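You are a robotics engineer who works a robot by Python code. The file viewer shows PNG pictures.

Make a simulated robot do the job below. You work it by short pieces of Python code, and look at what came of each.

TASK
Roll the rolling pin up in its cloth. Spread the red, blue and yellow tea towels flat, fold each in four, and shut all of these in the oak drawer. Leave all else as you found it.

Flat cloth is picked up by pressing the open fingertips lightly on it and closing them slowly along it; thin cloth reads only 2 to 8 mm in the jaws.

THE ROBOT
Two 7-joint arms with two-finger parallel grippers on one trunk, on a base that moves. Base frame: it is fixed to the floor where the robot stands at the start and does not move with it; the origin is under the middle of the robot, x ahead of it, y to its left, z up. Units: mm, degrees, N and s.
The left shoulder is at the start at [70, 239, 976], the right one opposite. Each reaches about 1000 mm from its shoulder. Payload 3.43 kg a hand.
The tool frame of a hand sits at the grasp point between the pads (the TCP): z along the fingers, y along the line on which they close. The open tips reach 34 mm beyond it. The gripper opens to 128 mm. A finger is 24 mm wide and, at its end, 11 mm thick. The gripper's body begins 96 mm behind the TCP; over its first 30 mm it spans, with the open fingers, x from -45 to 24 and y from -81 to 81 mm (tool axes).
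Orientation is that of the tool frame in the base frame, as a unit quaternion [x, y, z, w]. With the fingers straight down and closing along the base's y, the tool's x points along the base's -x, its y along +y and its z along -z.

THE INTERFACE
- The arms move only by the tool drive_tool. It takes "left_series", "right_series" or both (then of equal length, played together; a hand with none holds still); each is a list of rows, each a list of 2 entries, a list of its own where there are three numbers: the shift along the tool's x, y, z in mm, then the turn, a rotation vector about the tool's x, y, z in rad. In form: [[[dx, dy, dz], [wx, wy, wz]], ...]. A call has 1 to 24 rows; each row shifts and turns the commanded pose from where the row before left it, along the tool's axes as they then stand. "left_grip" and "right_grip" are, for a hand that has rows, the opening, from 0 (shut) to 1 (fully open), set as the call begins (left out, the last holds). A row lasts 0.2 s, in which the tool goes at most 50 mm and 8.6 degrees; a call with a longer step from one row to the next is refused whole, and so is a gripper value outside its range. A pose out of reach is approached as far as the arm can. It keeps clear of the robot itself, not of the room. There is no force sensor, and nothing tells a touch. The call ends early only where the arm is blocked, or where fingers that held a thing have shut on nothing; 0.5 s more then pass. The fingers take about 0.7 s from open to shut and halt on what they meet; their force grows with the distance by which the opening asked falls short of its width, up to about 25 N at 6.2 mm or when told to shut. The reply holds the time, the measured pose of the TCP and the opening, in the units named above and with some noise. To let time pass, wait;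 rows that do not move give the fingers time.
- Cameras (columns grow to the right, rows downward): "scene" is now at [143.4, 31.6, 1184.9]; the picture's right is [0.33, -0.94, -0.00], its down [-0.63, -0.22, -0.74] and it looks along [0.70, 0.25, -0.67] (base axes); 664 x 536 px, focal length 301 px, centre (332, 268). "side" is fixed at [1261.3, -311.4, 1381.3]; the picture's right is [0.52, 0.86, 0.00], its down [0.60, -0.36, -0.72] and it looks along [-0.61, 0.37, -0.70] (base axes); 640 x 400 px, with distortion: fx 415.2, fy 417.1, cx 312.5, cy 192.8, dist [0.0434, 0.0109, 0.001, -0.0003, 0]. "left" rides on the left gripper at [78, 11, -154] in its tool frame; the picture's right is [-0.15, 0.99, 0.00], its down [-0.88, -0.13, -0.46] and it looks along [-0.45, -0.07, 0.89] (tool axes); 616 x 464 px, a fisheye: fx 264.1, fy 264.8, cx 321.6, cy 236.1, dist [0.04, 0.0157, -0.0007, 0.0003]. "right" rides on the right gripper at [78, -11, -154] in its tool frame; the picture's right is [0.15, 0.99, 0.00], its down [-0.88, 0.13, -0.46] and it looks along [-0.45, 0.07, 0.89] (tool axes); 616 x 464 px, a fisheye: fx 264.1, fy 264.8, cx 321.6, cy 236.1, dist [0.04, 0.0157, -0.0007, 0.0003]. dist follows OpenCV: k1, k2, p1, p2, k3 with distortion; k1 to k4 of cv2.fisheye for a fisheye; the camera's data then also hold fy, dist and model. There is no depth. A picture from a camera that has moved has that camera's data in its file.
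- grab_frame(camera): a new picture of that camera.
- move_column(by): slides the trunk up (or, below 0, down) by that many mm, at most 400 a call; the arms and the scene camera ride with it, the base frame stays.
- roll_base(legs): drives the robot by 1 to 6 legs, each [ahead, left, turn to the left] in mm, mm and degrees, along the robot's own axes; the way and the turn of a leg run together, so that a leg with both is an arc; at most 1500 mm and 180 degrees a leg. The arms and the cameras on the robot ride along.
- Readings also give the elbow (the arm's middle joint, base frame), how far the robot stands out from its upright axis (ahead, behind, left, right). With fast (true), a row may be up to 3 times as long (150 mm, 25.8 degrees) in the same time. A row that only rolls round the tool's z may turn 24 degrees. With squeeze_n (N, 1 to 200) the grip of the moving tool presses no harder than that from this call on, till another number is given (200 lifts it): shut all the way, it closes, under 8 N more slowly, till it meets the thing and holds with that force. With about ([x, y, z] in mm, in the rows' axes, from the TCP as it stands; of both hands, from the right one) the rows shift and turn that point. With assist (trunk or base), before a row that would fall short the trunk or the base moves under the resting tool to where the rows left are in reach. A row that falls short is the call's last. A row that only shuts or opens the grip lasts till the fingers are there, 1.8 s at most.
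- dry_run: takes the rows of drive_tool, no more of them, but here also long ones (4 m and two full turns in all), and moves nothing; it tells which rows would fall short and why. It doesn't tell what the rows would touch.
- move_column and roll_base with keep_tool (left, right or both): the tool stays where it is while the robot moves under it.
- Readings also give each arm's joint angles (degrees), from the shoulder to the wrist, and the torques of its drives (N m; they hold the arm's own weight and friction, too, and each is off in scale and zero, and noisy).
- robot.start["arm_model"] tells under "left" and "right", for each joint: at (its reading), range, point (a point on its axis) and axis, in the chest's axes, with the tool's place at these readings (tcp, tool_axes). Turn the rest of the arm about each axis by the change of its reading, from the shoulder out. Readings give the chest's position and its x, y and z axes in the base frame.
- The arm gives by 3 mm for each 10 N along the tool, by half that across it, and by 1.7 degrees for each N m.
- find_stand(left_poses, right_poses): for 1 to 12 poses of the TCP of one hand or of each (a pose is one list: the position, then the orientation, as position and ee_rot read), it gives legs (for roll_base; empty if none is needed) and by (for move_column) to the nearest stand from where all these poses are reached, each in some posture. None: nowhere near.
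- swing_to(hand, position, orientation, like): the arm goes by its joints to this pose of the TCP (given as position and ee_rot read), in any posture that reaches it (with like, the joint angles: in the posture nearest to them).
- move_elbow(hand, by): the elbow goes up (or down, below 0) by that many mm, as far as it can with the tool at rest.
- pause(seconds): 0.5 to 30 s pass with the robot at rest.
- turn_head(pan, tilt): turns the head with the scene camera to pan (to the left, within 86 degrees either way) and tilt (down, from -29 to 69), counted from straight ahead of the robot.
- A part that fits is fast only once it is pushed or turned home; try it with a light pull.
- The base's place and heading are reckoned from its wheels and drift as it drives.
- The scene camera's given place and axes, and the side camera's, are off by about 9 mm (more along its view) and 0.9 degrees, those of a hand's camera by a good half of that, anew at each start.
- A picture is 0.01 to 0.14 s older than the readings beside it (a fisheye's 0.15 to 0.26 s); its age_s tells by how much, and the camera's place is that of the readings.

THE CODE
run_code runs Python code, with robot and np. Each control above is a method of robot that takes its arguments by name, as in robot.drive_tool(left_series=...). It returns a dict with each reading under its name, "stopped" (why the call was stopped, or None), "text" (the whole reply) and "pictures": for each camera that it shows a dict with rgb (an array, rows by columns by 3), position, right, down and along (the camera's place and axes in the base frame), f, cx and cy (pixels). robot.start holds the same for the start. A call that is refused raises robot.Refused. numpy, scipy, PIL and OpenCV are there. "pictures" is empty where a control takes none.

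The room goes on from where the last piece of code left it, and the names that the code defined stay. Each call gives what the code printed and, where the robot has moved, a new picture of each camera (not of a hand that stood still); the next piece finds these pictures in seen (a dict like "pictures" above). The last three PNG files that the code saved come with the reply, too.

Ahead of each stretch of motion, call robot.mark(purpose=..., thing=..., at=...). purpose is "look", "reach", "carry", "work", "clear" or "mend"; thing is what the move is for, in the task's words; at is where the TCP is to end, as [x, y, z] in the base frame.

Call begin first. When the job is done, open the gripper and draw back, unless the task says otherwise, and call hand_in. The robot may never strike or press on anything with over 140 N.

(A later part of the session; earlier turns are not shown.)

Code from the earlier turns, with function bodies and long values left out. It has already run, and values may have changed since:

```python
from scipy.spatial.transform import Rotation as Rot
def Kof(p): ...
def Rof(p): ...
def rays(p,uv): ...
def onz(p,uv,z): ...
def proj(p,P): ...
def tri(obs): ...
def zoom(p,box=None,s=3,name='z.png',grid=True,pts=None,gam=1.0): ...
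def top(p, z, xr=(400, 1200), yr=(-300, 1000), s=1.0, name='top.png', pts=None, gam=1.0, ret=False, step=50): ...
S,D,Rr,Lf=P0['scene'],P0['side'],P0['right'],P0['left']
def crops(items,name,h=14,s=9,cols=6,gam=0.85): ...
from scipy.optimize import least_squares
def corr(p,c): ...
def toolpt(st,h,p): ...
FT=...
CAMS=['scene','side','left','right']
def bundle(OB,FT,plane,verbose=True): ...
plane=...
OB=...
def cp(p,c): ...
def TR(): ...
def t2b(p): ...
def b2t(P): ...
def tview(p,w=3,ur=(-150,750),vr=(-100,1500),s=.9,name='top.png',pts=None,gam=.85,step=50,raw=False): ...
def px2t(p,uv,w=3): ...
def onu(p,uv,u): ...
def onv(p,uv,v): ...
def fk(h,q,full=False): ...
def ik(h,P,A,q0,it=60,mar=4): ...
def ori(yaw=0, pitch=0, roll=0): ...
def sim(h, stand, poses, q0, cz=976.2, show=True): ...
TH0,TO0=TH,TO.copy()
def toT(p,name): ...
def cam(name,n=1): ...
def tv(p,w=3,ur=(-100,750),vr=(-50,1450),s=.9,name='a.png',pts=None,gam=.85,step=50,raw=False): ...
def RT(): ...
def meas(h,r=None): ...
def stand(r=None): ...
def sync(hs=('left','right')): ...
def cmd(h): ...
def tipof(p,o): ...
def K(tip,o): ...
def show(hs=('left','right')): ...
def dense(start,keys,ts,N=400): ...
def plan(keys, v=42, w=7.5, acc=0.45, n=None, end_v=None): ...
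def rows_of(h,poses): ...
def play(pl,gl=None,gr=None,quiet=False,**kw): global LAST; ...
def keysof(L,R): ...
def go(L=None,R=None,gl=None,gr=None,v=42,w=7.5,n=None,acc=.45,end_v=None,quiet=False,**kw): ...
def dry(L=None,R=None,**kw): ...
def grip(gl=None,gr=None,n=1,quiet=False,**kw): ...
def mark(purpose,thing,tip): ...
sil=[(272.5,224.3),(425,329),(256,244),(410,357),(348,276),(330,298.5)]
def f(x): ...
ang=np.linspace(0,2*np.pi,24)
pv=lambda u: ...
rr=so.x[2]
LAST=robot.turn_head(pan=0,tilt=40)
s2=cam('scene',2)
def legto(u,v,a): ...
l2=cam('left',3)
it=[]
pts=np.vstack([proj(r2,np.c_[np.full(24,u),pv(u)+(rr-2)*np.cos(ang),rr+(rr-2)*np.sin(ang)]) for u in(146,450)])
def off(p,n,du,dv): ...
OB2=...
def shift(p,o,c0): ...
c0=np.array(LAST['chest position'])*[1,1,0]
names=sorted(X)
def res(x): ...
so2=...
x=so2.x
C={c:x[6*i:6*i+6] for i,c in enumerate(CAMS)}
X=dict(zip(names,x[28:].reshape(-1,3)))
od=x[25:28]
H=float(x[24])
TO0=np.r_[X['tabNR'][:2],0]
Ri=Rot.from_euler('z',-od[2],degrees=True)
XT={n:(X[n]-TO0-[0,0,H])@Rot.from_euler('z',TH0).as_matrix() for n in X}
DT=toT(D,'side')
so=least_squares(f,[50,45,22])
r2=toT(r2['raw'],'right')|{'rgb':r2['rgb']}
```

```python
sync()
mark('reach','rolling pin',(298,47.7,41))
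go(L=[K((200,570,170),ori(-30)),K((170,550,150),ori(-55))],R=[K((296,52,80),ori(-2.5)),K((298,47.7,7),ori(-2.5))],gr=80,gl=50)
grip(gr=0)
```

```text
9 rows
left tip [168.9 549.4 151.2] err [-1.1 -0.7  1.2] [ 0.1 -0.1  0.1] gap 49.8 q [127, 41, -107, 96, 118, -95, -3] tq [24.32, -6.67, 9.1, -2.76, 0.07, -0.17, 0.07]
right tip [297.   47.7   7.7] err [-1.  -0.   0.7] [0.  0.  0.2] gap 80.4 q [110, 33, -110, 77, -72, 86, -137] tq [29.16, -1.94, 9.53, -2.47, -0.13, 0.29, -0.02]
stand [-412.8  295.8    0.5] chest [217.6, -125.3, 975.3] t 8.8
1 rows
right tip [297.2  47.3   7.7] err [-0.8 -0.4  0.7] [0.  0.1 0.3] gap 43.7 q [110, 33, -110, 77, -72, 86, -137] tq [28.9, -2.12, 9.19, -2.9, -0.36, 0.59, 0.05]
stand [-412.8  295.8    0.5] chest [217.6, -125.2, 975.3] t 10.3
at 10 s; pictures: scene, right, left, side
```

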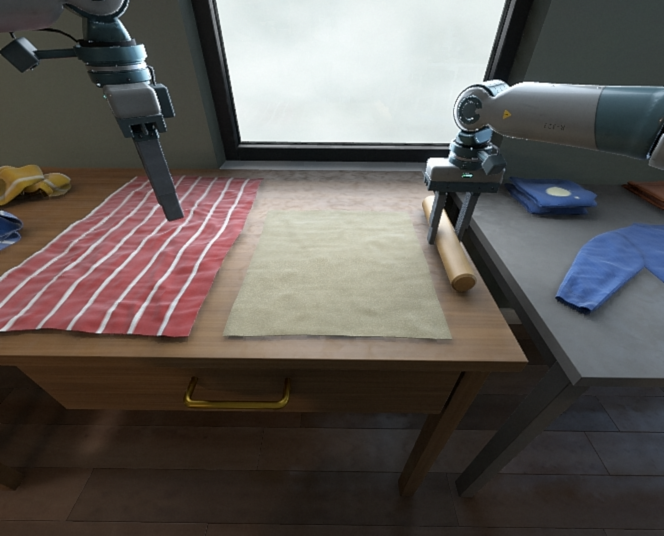

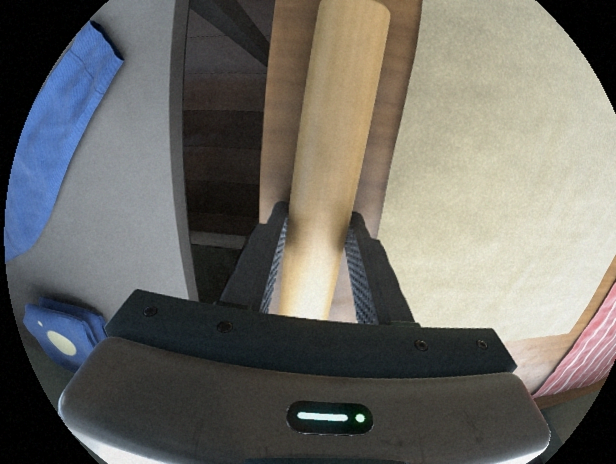

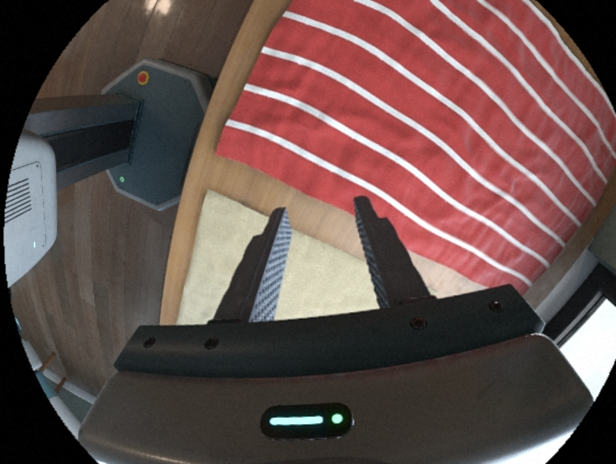

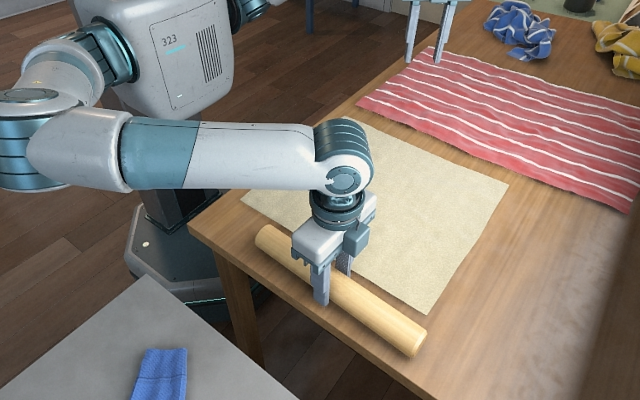

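```python
mark('carry','rolling pin',(187,281,45))
go(L=[K((150,535,135),ori(-70)),K((110,510,110),ori(-110)),K((80,490,90),ori(-145)),K((75,485,85),ori(-152))],
   R=[K((292,62,50),ori(-10)),K((240,180,65),ori(-55)),K((189,277,42),ori(-89)),K((187,281,10.5),ori(-90.7))])
d=cam('side',2); s=cam('scene',2)
tv(d,25,ur=(0,500),vr=(0,550),s=1.8,name='a.png',pts=[(187,281-153),(187,281+153)])
tv(s,25,ur=(0,500),vr=(0,550),s=1.8,name='b.png',pts=[(187,281-153),(187,281+153)])
```

```text
15 rows
left tip [ 73.7 485.2  85.2] err [-1.3  0.3  0.2] [-0.1 -0.   0.1] gap 49.8 q [116, 42, -93, 119, 113, -93, -76] tq [21.63, -4.88, 9.16, -1.92, 0.06, 0.02, -0.01]
right tip [186.1 281.3  11.2] err [-0.8  0.2  0.7] [0.1 0.1 0.3] gap 43.7 q [121, 13, -118, 93, -60, 70, -22] tq [28.57, 2.9, 9.74, -4.75, -0.27, 0.19, 0.0]
stand [-412.8  295.8    0.5] chest [217.5, -124.6, 976.9] t 13.8
at 14 s; pictures: scene, right, left, side, a.png, b.png
```

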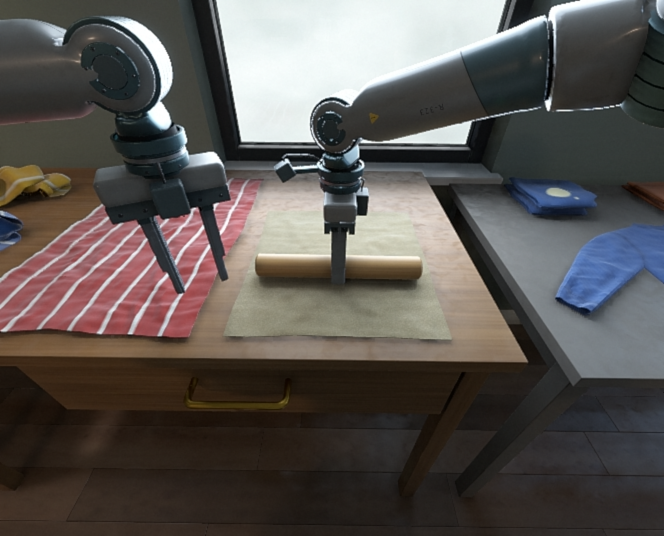

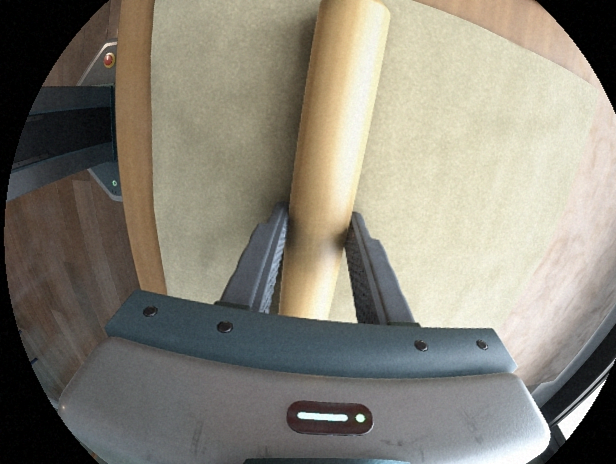

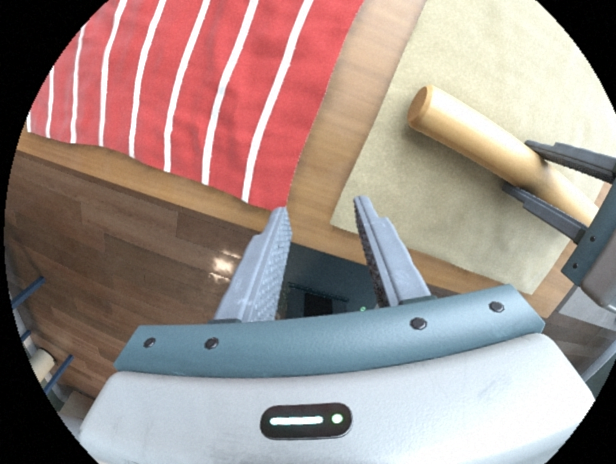

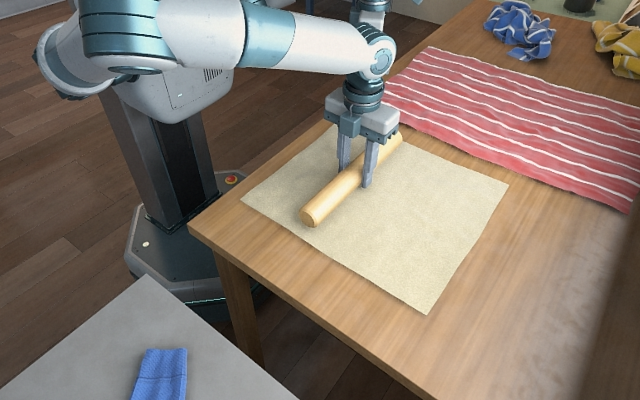

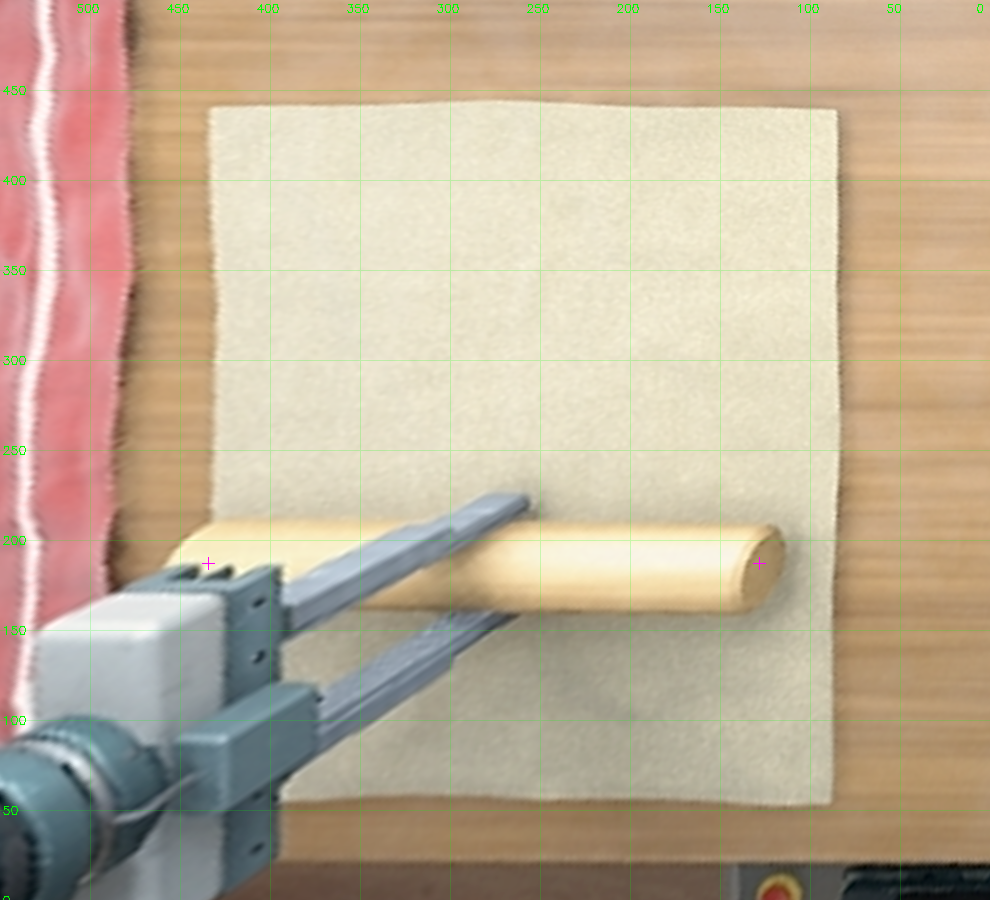

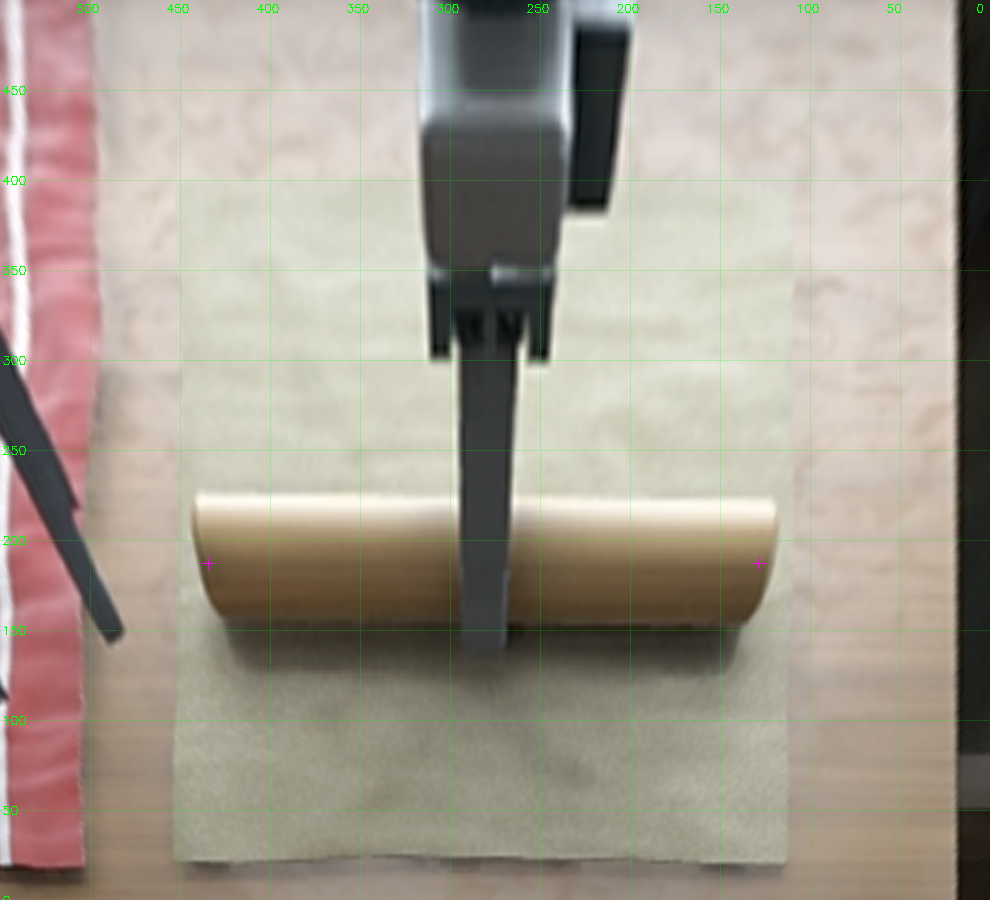

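```python
mark('clear','rolling pin',(187,281,95))
grip(gr=56,quiet=True)
mark('reach','cloth of the rolling pin',(55,147,34))
go(L=[K((75,485,85),ori(-152)),K((70,470,75),ori(-160)),K((56,420,28),ori(-179)),K((55,415,7),ori(-180))],
   R=[K((186,281,62),ori(-91)),K((130,225,70),ori(-125)),K((57,150,28),ori(-178)),K((55,147,7),ori(-180))],gl=56)
go(L=[K((55,415,0),ori(-180))],R=[K((55,147,0),ori(-180))],v=4)
```

```text
15 rows
left tip [ 53.3 413.9   7.8] err [-1.6 -1.2  0.8] [ 0.2  0.2 -0.1] gap 56.0 q [107, 33, -93, 124, 105, -88, -91] tq [23.47, -1.84, 9.45, -1.09, 0.0, -0.04, 0.06]
right tip [ 53.9 146.6   8.4] err [-1.2 -0.5  1.4] [ 0.2 -0.2  0.3] gap 55.7 q [132, 33, -126, 126, -65, 63, 77] tq [20.25, -3.4, 8.23, -3.6, -0.07, 0.43, -0.02]
stand [-412.8  295.8    0.5] chest [217.1, -125.6, 976.9] t 18.4
3 rows
left tip [ 53.5 414.3   3.3] err [-1.5 -0.8  3.3] [ 0.2  0.1 -0.1] gap 56.0 q [106, 34, -93, 124, 104, -87, -91] tq [20.99, -2.96, 7.26, -0.32, 0.02, 0.21, 0.09]
right tip [ 53.3 146.6   3.4] err [-1.8 -0.5  3.4] [ 0.2 -0.2  0.3] gap 55.7 q [132, 32, -126, 127, -66, 63, 78] tq [19.36, -3.67, 7.28, -3.07, -0.06, 0.29, 0.08]
stand [-412.8  295.8    0.5] chest [216.7, -125.8, 977.1] t 19.3
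at 19 s; pictures: scene, right, left, side
```

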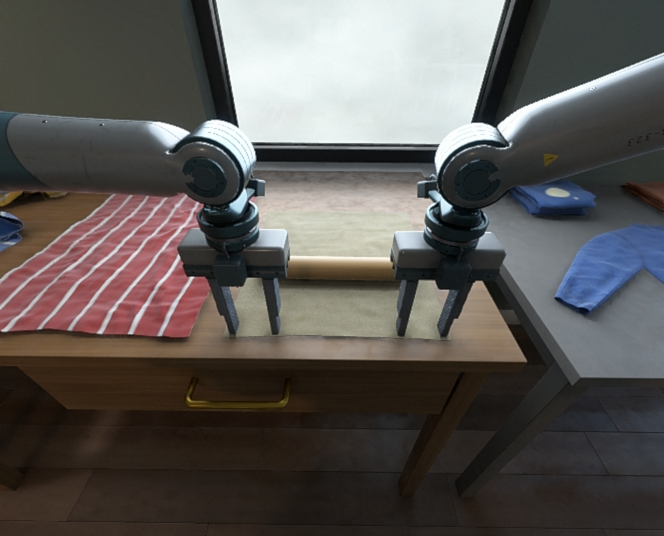

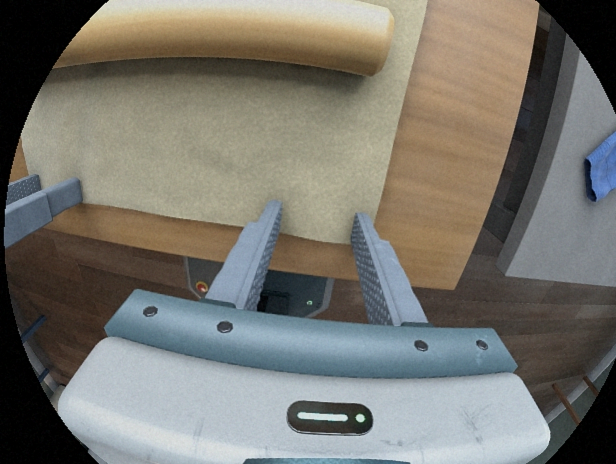

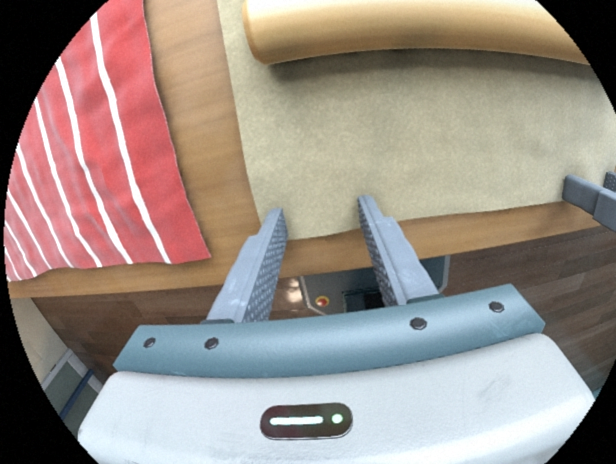

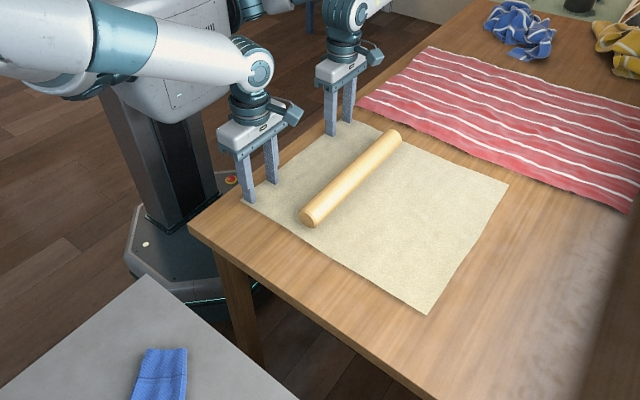

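```python
go(L=[K((55,393,0),ori(-180))],R=[K((55,169,0),ori(-180))],v=5,gl=0,gr=0,squeeze_n=7.5,acc=.7)
```

```text
6 rows
left tip [ 54.4 392.2   3.3] err [-0.7 -0.9  3.3] [ 0.2 -0.   0. ] gap 32.2 q [107, 30, -94, 123, 105, -86, -89] tq [21.38, -2.38, 7.32, -0.4, -0.18, 0.04, 0.08]
right tip [ 53.5 168.3   3.2] err [-1.6 -0.6  3.2] [-0.2 -0.2  0.3] gap 31.6 q [131, 29, -124, 126, -66, 62, 80] tq [19.51, -2.6, 6.87, -3.76, -0.2, 0.29, 0.0]
stand [-412.8  295.8    0.5] chest [216.5, -126.0, 977.1] t 21.1
at 21 s; pictures: scene, right, left, side
```

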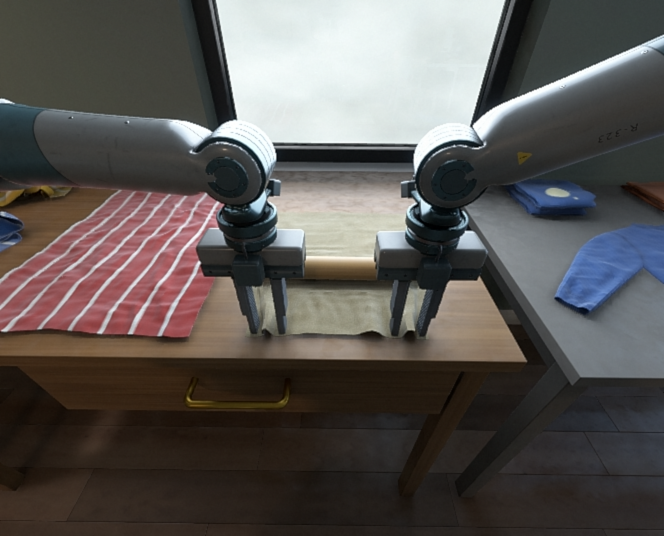

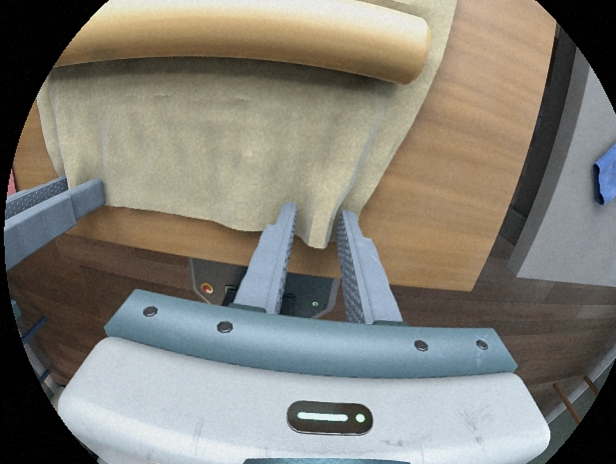

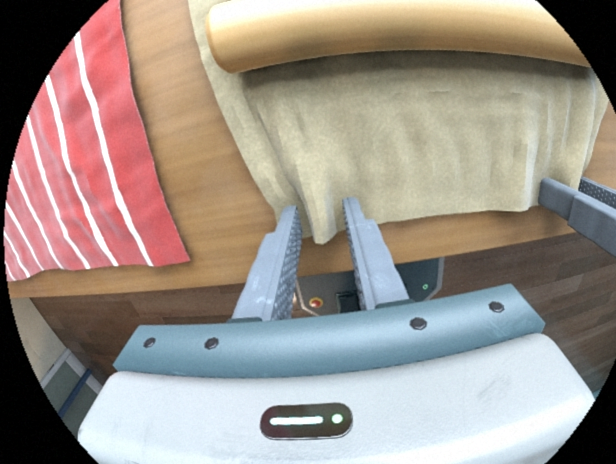

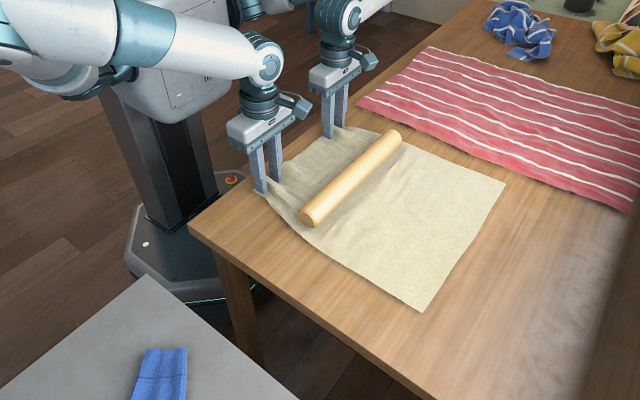

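```python
grip(gl=0,gr=0,squeeze_n=25)
d=cam('side',2); s=cam('scene',2); l=cam('left',2); r_=cam('right',2)
tv(d,3,ur=(0,500),vr=(0,550),s=1.8,name='a.png')
zoom(l,(170,0,450,300),3,'b.png')
print(onz(d,[(309,218)],25))
```

```text
1 rows
left tip [ 54.4 391.8   3.3] err [-0.7 -1.2  3.3] [ 0.1 -0.1  0.1] gap 2.8 q [107, 30, -94, 123, 104, -86, -89] tq [21.84, -2.33, 7.46, 0.55, 0.34, -0.08, 0.19]
right tip [ 53.5 169.1   3.2] err [-1.7  0.1  3.2] [-0.  -0.2  0.3] gap 7.8 q [131, 29, -124, 126, -66, 62, 80] tq [19.76, -2.27, 6.82, -2.09, -0.05, 0.33, 0.01]
stand [-412.8  295.8    0.5] chest [216.8, -125.8, 977.1] t 22.0
[[186.7 130.3  25. ]]
at 22 s; pictures: scene, right, left, side, a.png, b.png
```

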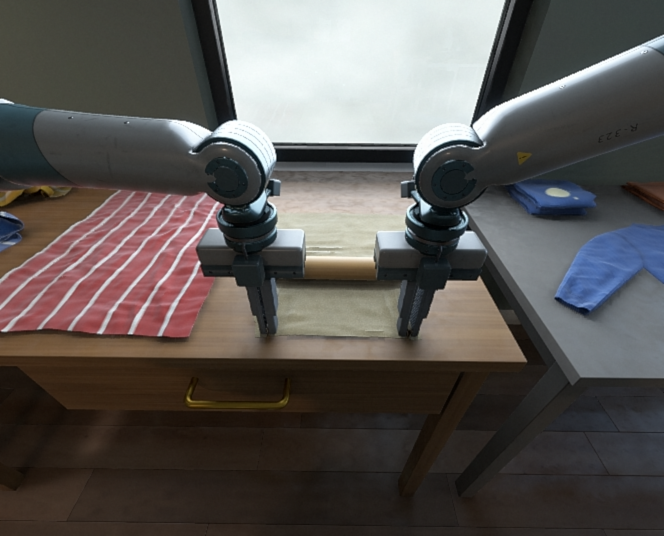

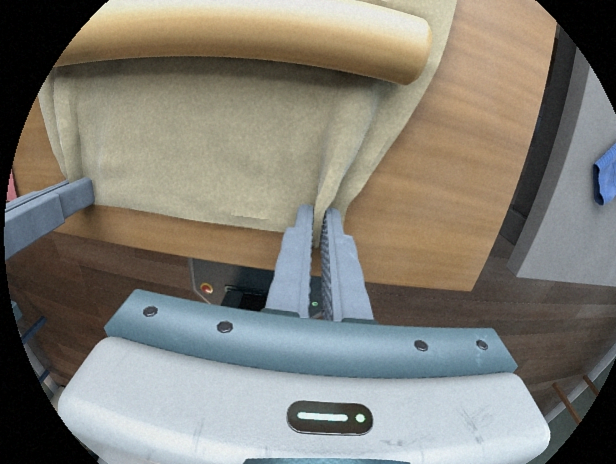

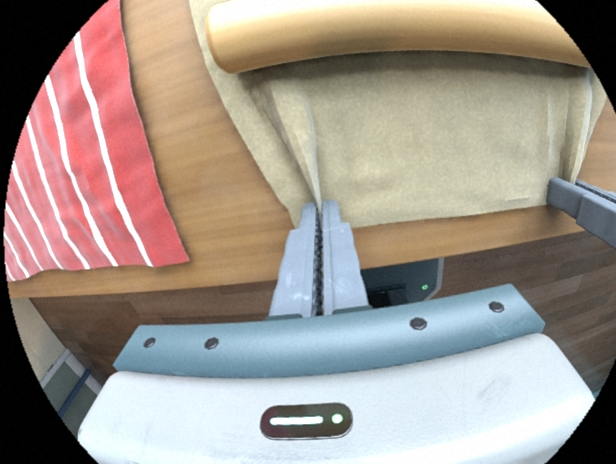

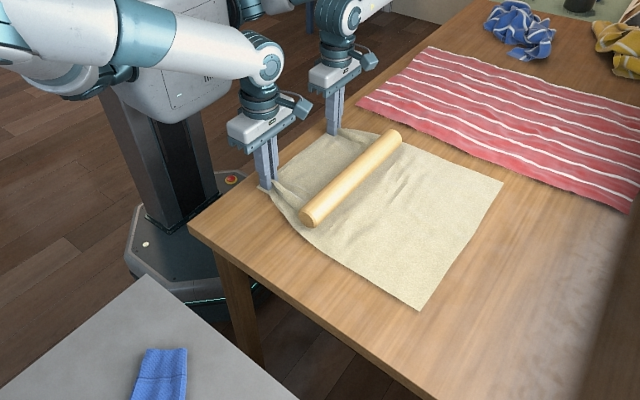

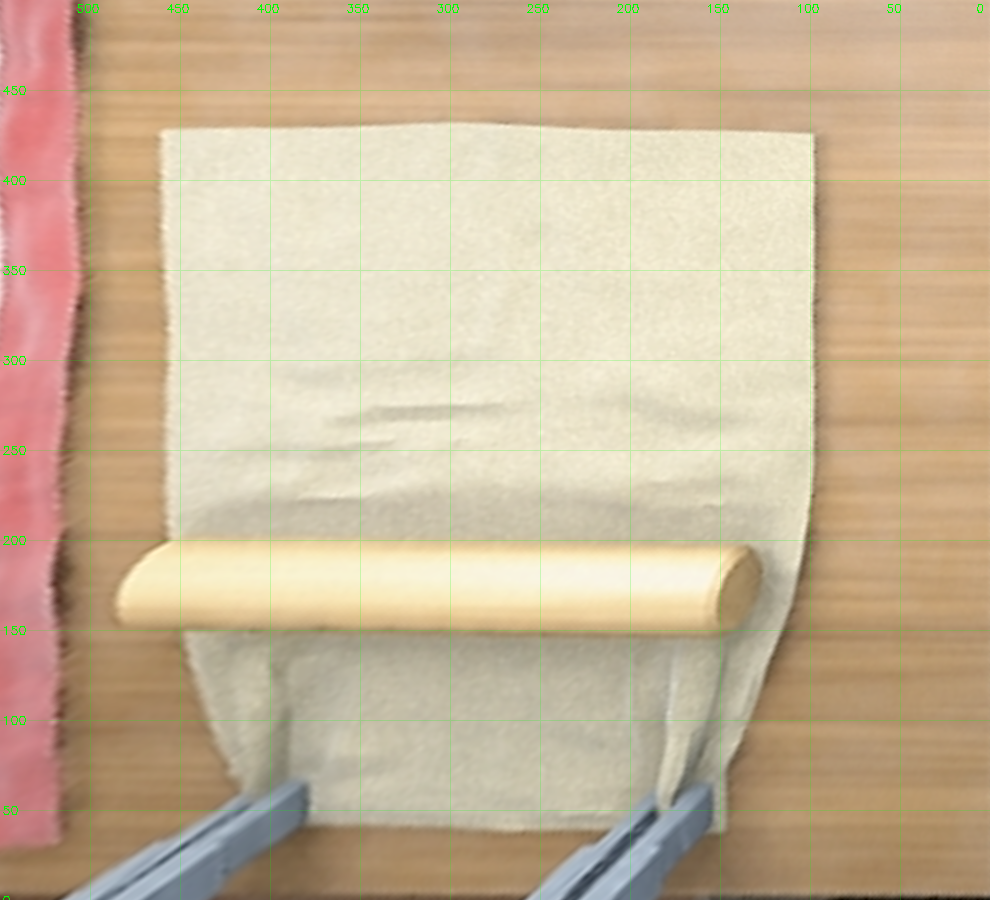

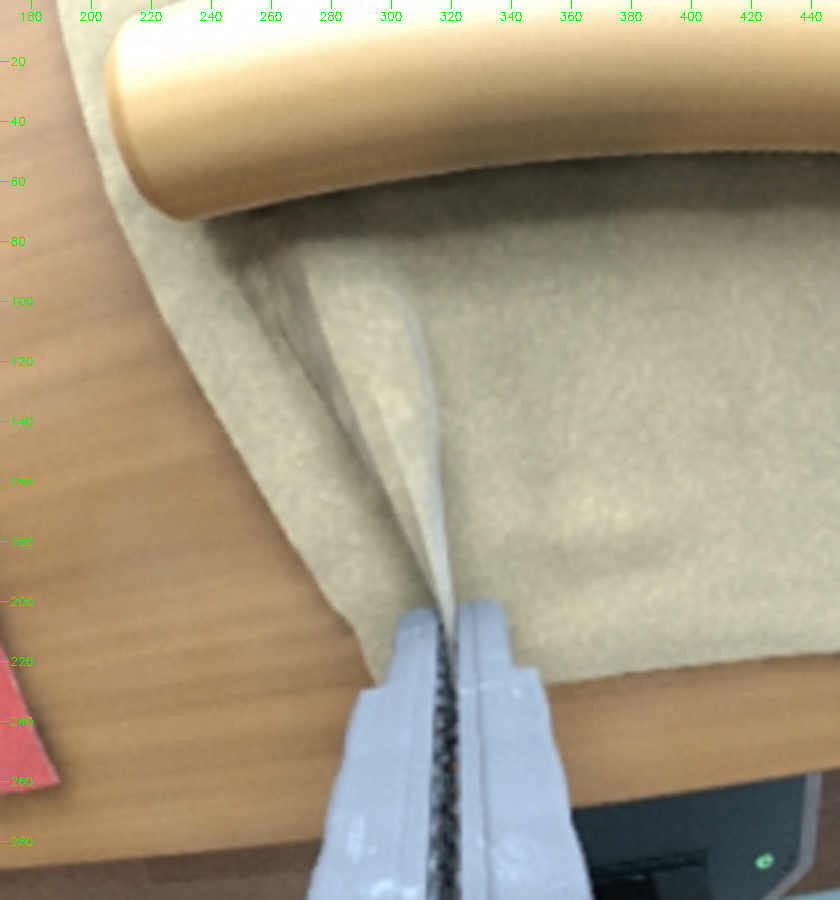

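```python
mark('work','cloth of the rolling pin',(241,169,77))
path=[(72,42,2),(118,82,9),(178,86,19),(212,68,27),(224,49,30)]
go(L=[K((u,393,w),ori(-180,p)) for u,w,p in path],R=[K((u,169,w),ori(-180,p)) for u,w,p in path],v=22)
d=cam('side',2); zoom(d,(230,80,520,320),4,'a.png')
```

```text
13 rows
left tip [222.3 391.6  50.1] err [-1.7 -1.5  1.1] [0.3 0.  0.2] gap 2.8 q [104, 10, -102, 51, 127, -114, -136] tq [31.73, -0.08, 7.56, -0.58, 0.28, -0.37, 0.17]
right tip [222.6 168.4  50.7] err [-1.6 -0.8  1.8] [ 0.2 -0.3 -0.1] gap 7.8 q [111, 13, -120, 56, -41, 106, 37] tq [31.19, -0.06, 7.08, -4.1, 0.09, 0.77, -0.06]
stand [-412.8  295.8    0.5] chest [218.4, -125.3, 975.2] t 25.2
at 25 s; pictures: scene, right, left, side, a.png
```

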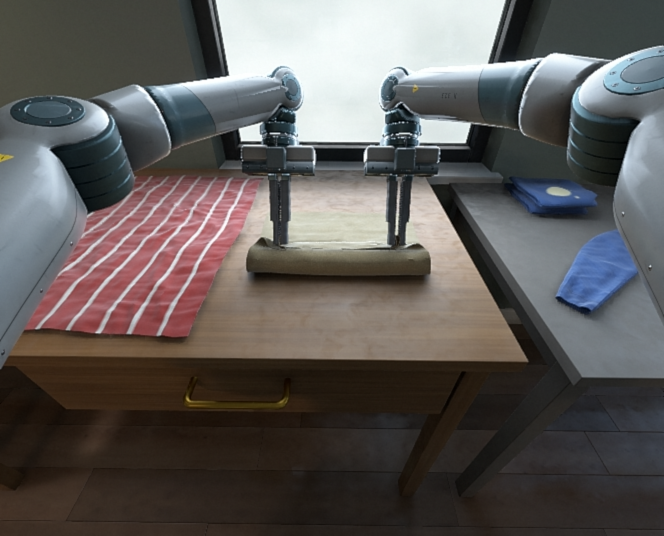

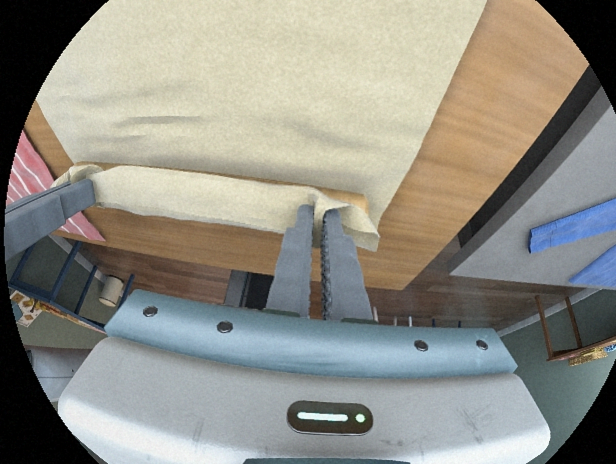

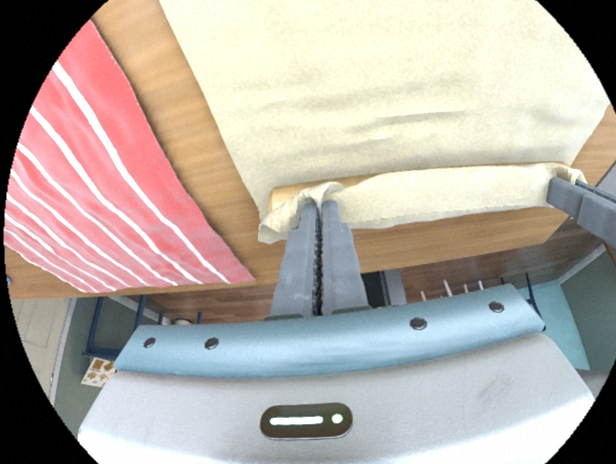

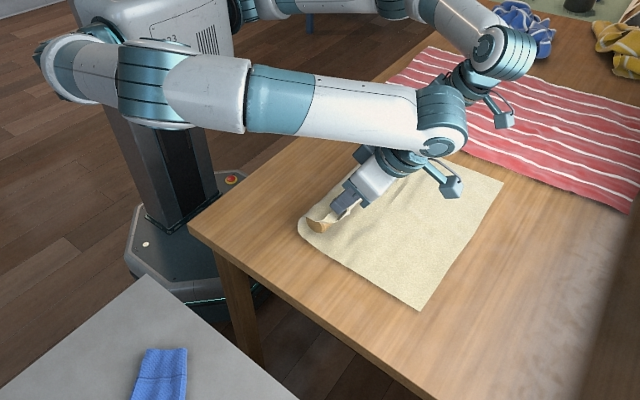

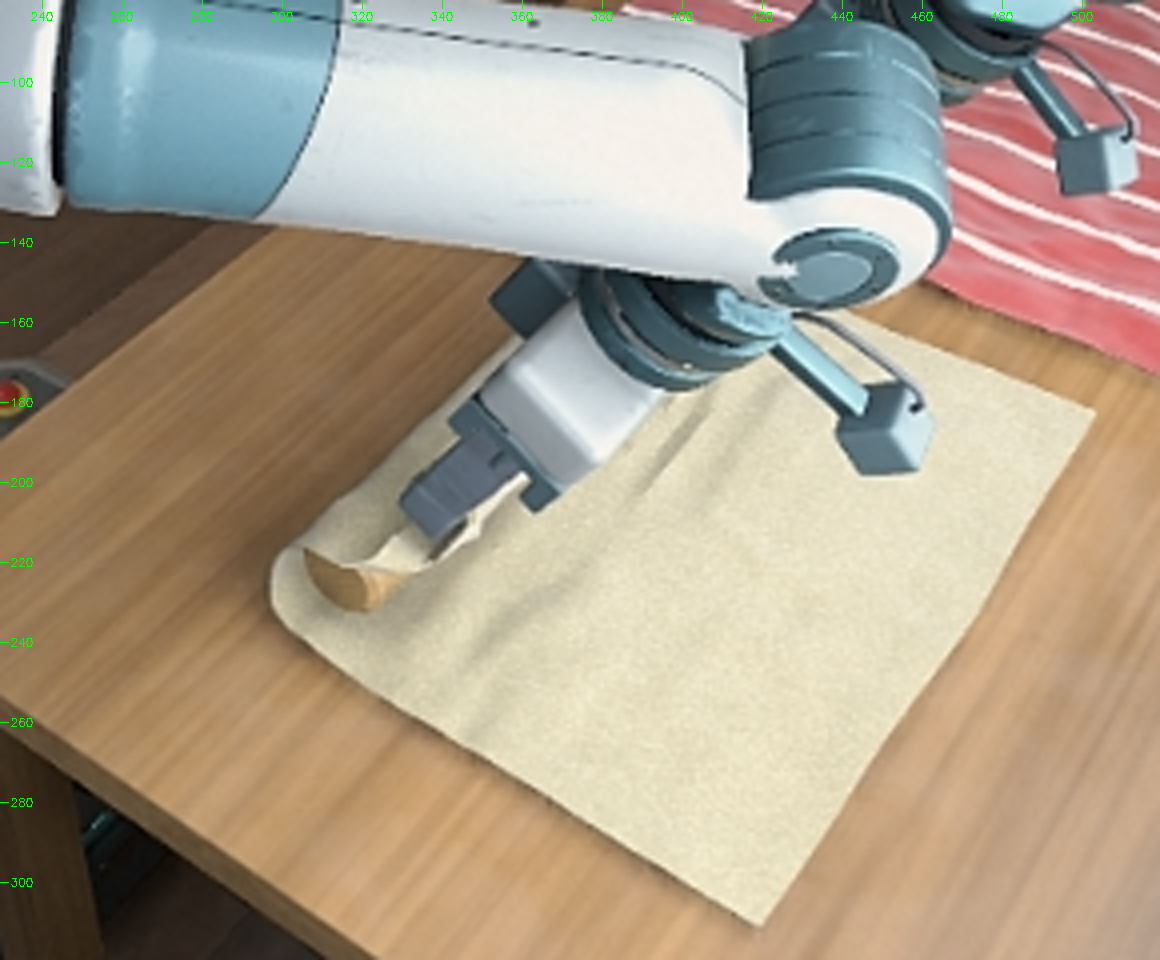

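```python
l=cam('left',2); r_=cam('right',2); s=cam('scene',2)
def ring(p,u,v,w,r=20,n=24):
    a=np.linspace(0,2*np.pi,n,endpoint=False); return proj(p,np.c_[u+r*np.cos(a),np.full(n,v),w+r*np.sin(a)])
print(onz(d,[(314,222)],25))
zoom(d,(280,180,380,260),10,'a.png',pts=ring(d,198,129,25))
zoom(l,(230,130,430,280),6,'b.png',pts=ring(l,198,434,25,22))
zoom(s,(230,200,450,300),6,'c.png',gam=.7)
```

```text
[[199.6 128.2  25. ]]
at 25 s; pictures: a.png, b.png, c.png
```

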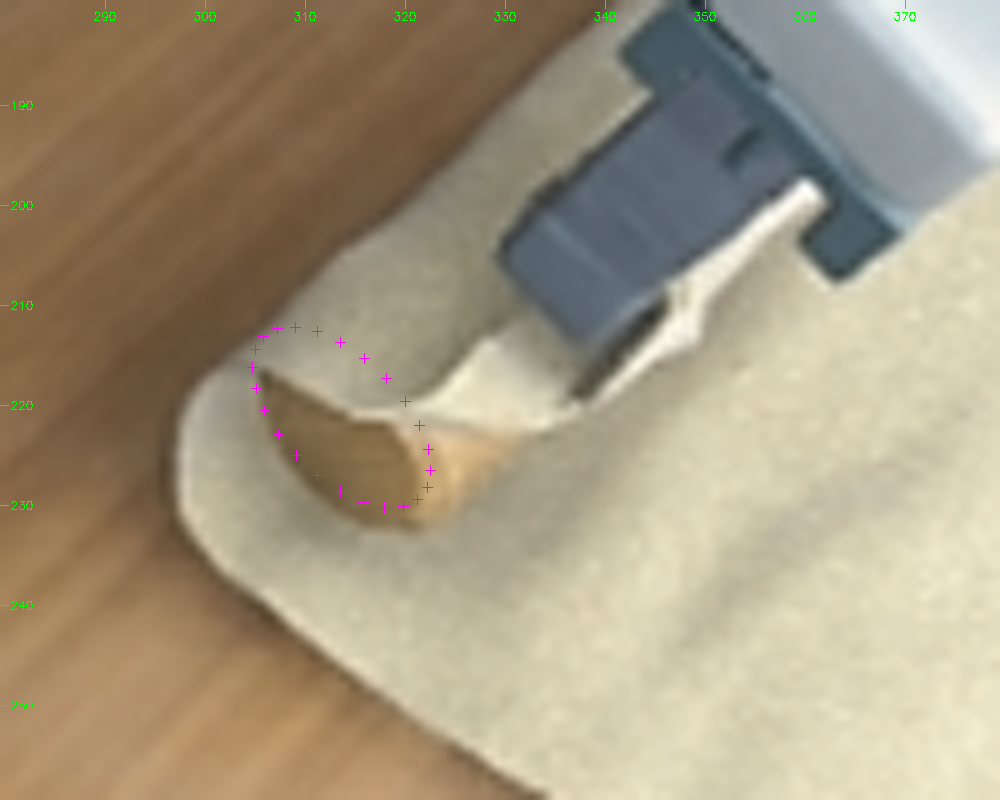

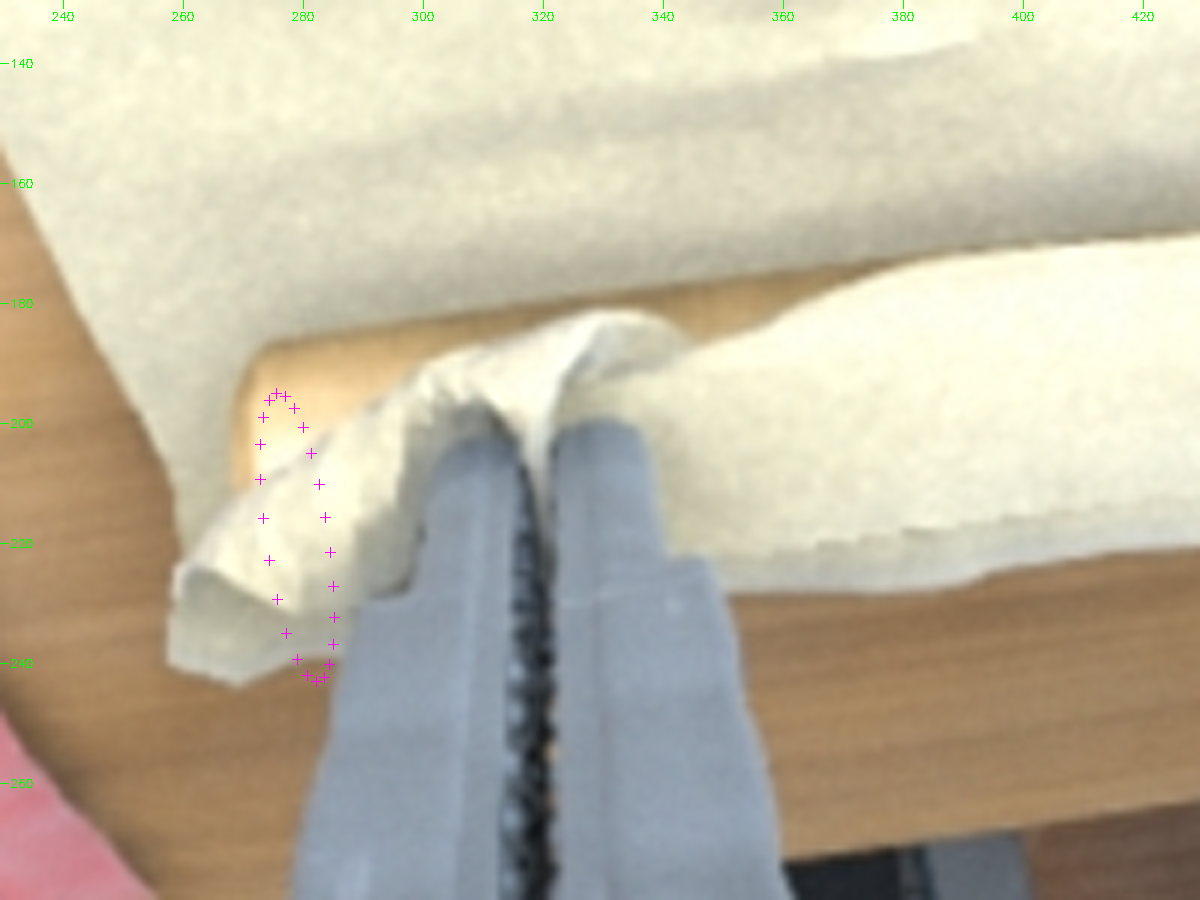

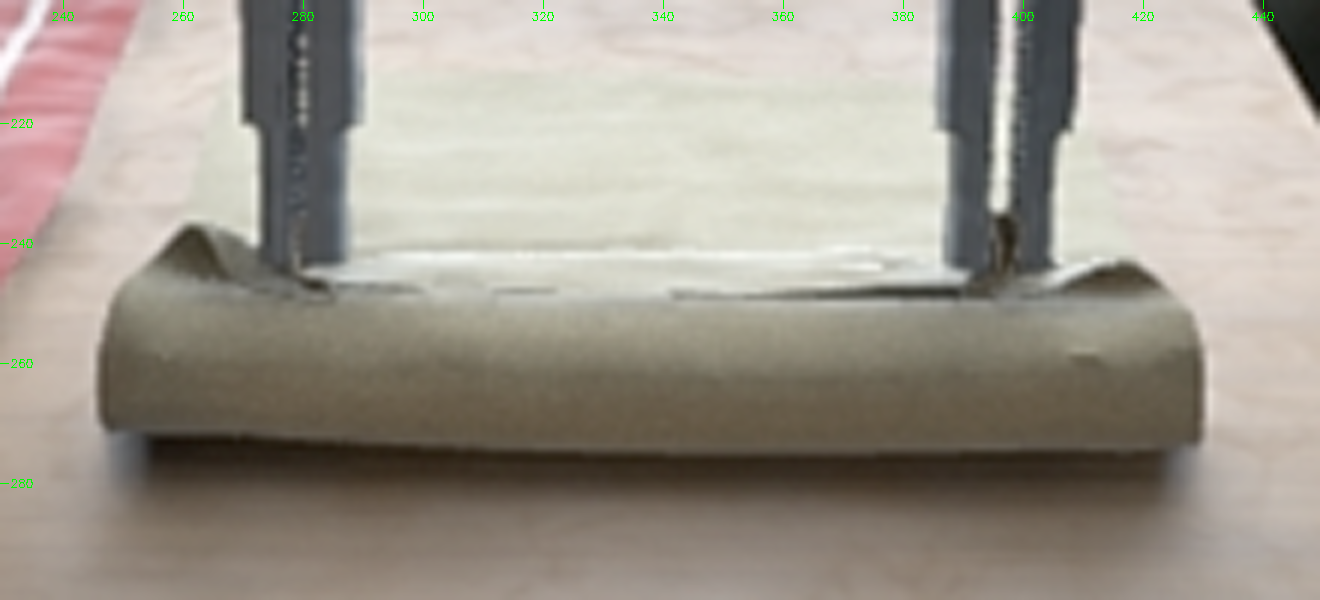

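```python
def tang(p,uv,w,rad,side):
    # u of an axis along v at height w whose circle of radius rad touches the ray
    d=rays(p,[uv])[0]; o=p['position']; d2=np.array([d[0],d[2]]); d2/=np.linalg.norm(d2); n=np.array([-d2[1],d2[0]])
    return o[0]+(side*rad-n[1]*(w-o[2]))/n[0]
print('front wood, left cam',[tang(l,uv,25,22,s_) for uv in[(290,185),(340,178)] for s_ in(1,-1)])
print('back cloth, scene',[tang(s,uv,25,24,s_) for uv in[(260,272),(340,275),(420,274)] for s_ in(1,-1)])
print(onz(d,[(420,310.5),(503.5,182)],3))
```

```text
front wood, left cam [np.float64(269.44095781658575), np.float64(207.66160310490048), np.float64(269.1908256270214), np.float64(207.35257452499977)]
back cloth, scene [np.float64(202.326743460859), np.float64(128.70678477636068), np.float64(196.0317828607901), np.float64(123.01198554720213), np.float64(201.52920241166112), np.float64(127.98547479391812)]
[[426.   99.9   3. ]
 [427.1 461.5   3. ]]
at 25 s; pictures: none, as the robot has not moved
```

```python
mark('work','cloth of the rolling pin',(279,169,48))
path=[(242,48,27),(260,36,23),(269,16,18)]
go(L=[K((u,393,w),ori(-180,p)) for u,w,p in path],R=[K((u,169,w),ori(-180,p)) for u,w,p in path],v=14)
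l=cam('left',2); s=cam('scene',2); d=cam('side',2)
zoom(d,(280,170,400,270),8,'a.png'); zoom(s,(230,200,450,300),5,'c.png',gam=.7)
print([tang(s,uv,25,24,1) for uv in[(340,270)]])
```

```text
6 rows
left tip [268.1 392.3  17.7] err [-0.9 -0.9  1.7] [ 0.2 -0.  -0.2] gap 2.8 q [104, 11, -103, 54, 119, -103, -138] tq [30.49, -1.37, 7.52, -0.85, 0.29, -0.31, 0.01]
right tip [268.4 169.   17.2] err [-0.7 -0.1  1.2] [ 0.3 -0.3  0.2] gap 7.8 q [111, 14, -121, 58, -48, 95, 36] tq [31.1, 0.72, 7.72, -4.5, 0.03, 0.67, -0.04]
stand [-412.8  295.8    0.5] chest [218.5, -125.2, 976.4] t 26.9
[np.float64(212.28506649147855)]
at 27 s; pictures: scene, right, left, side, a.png, c.png
```

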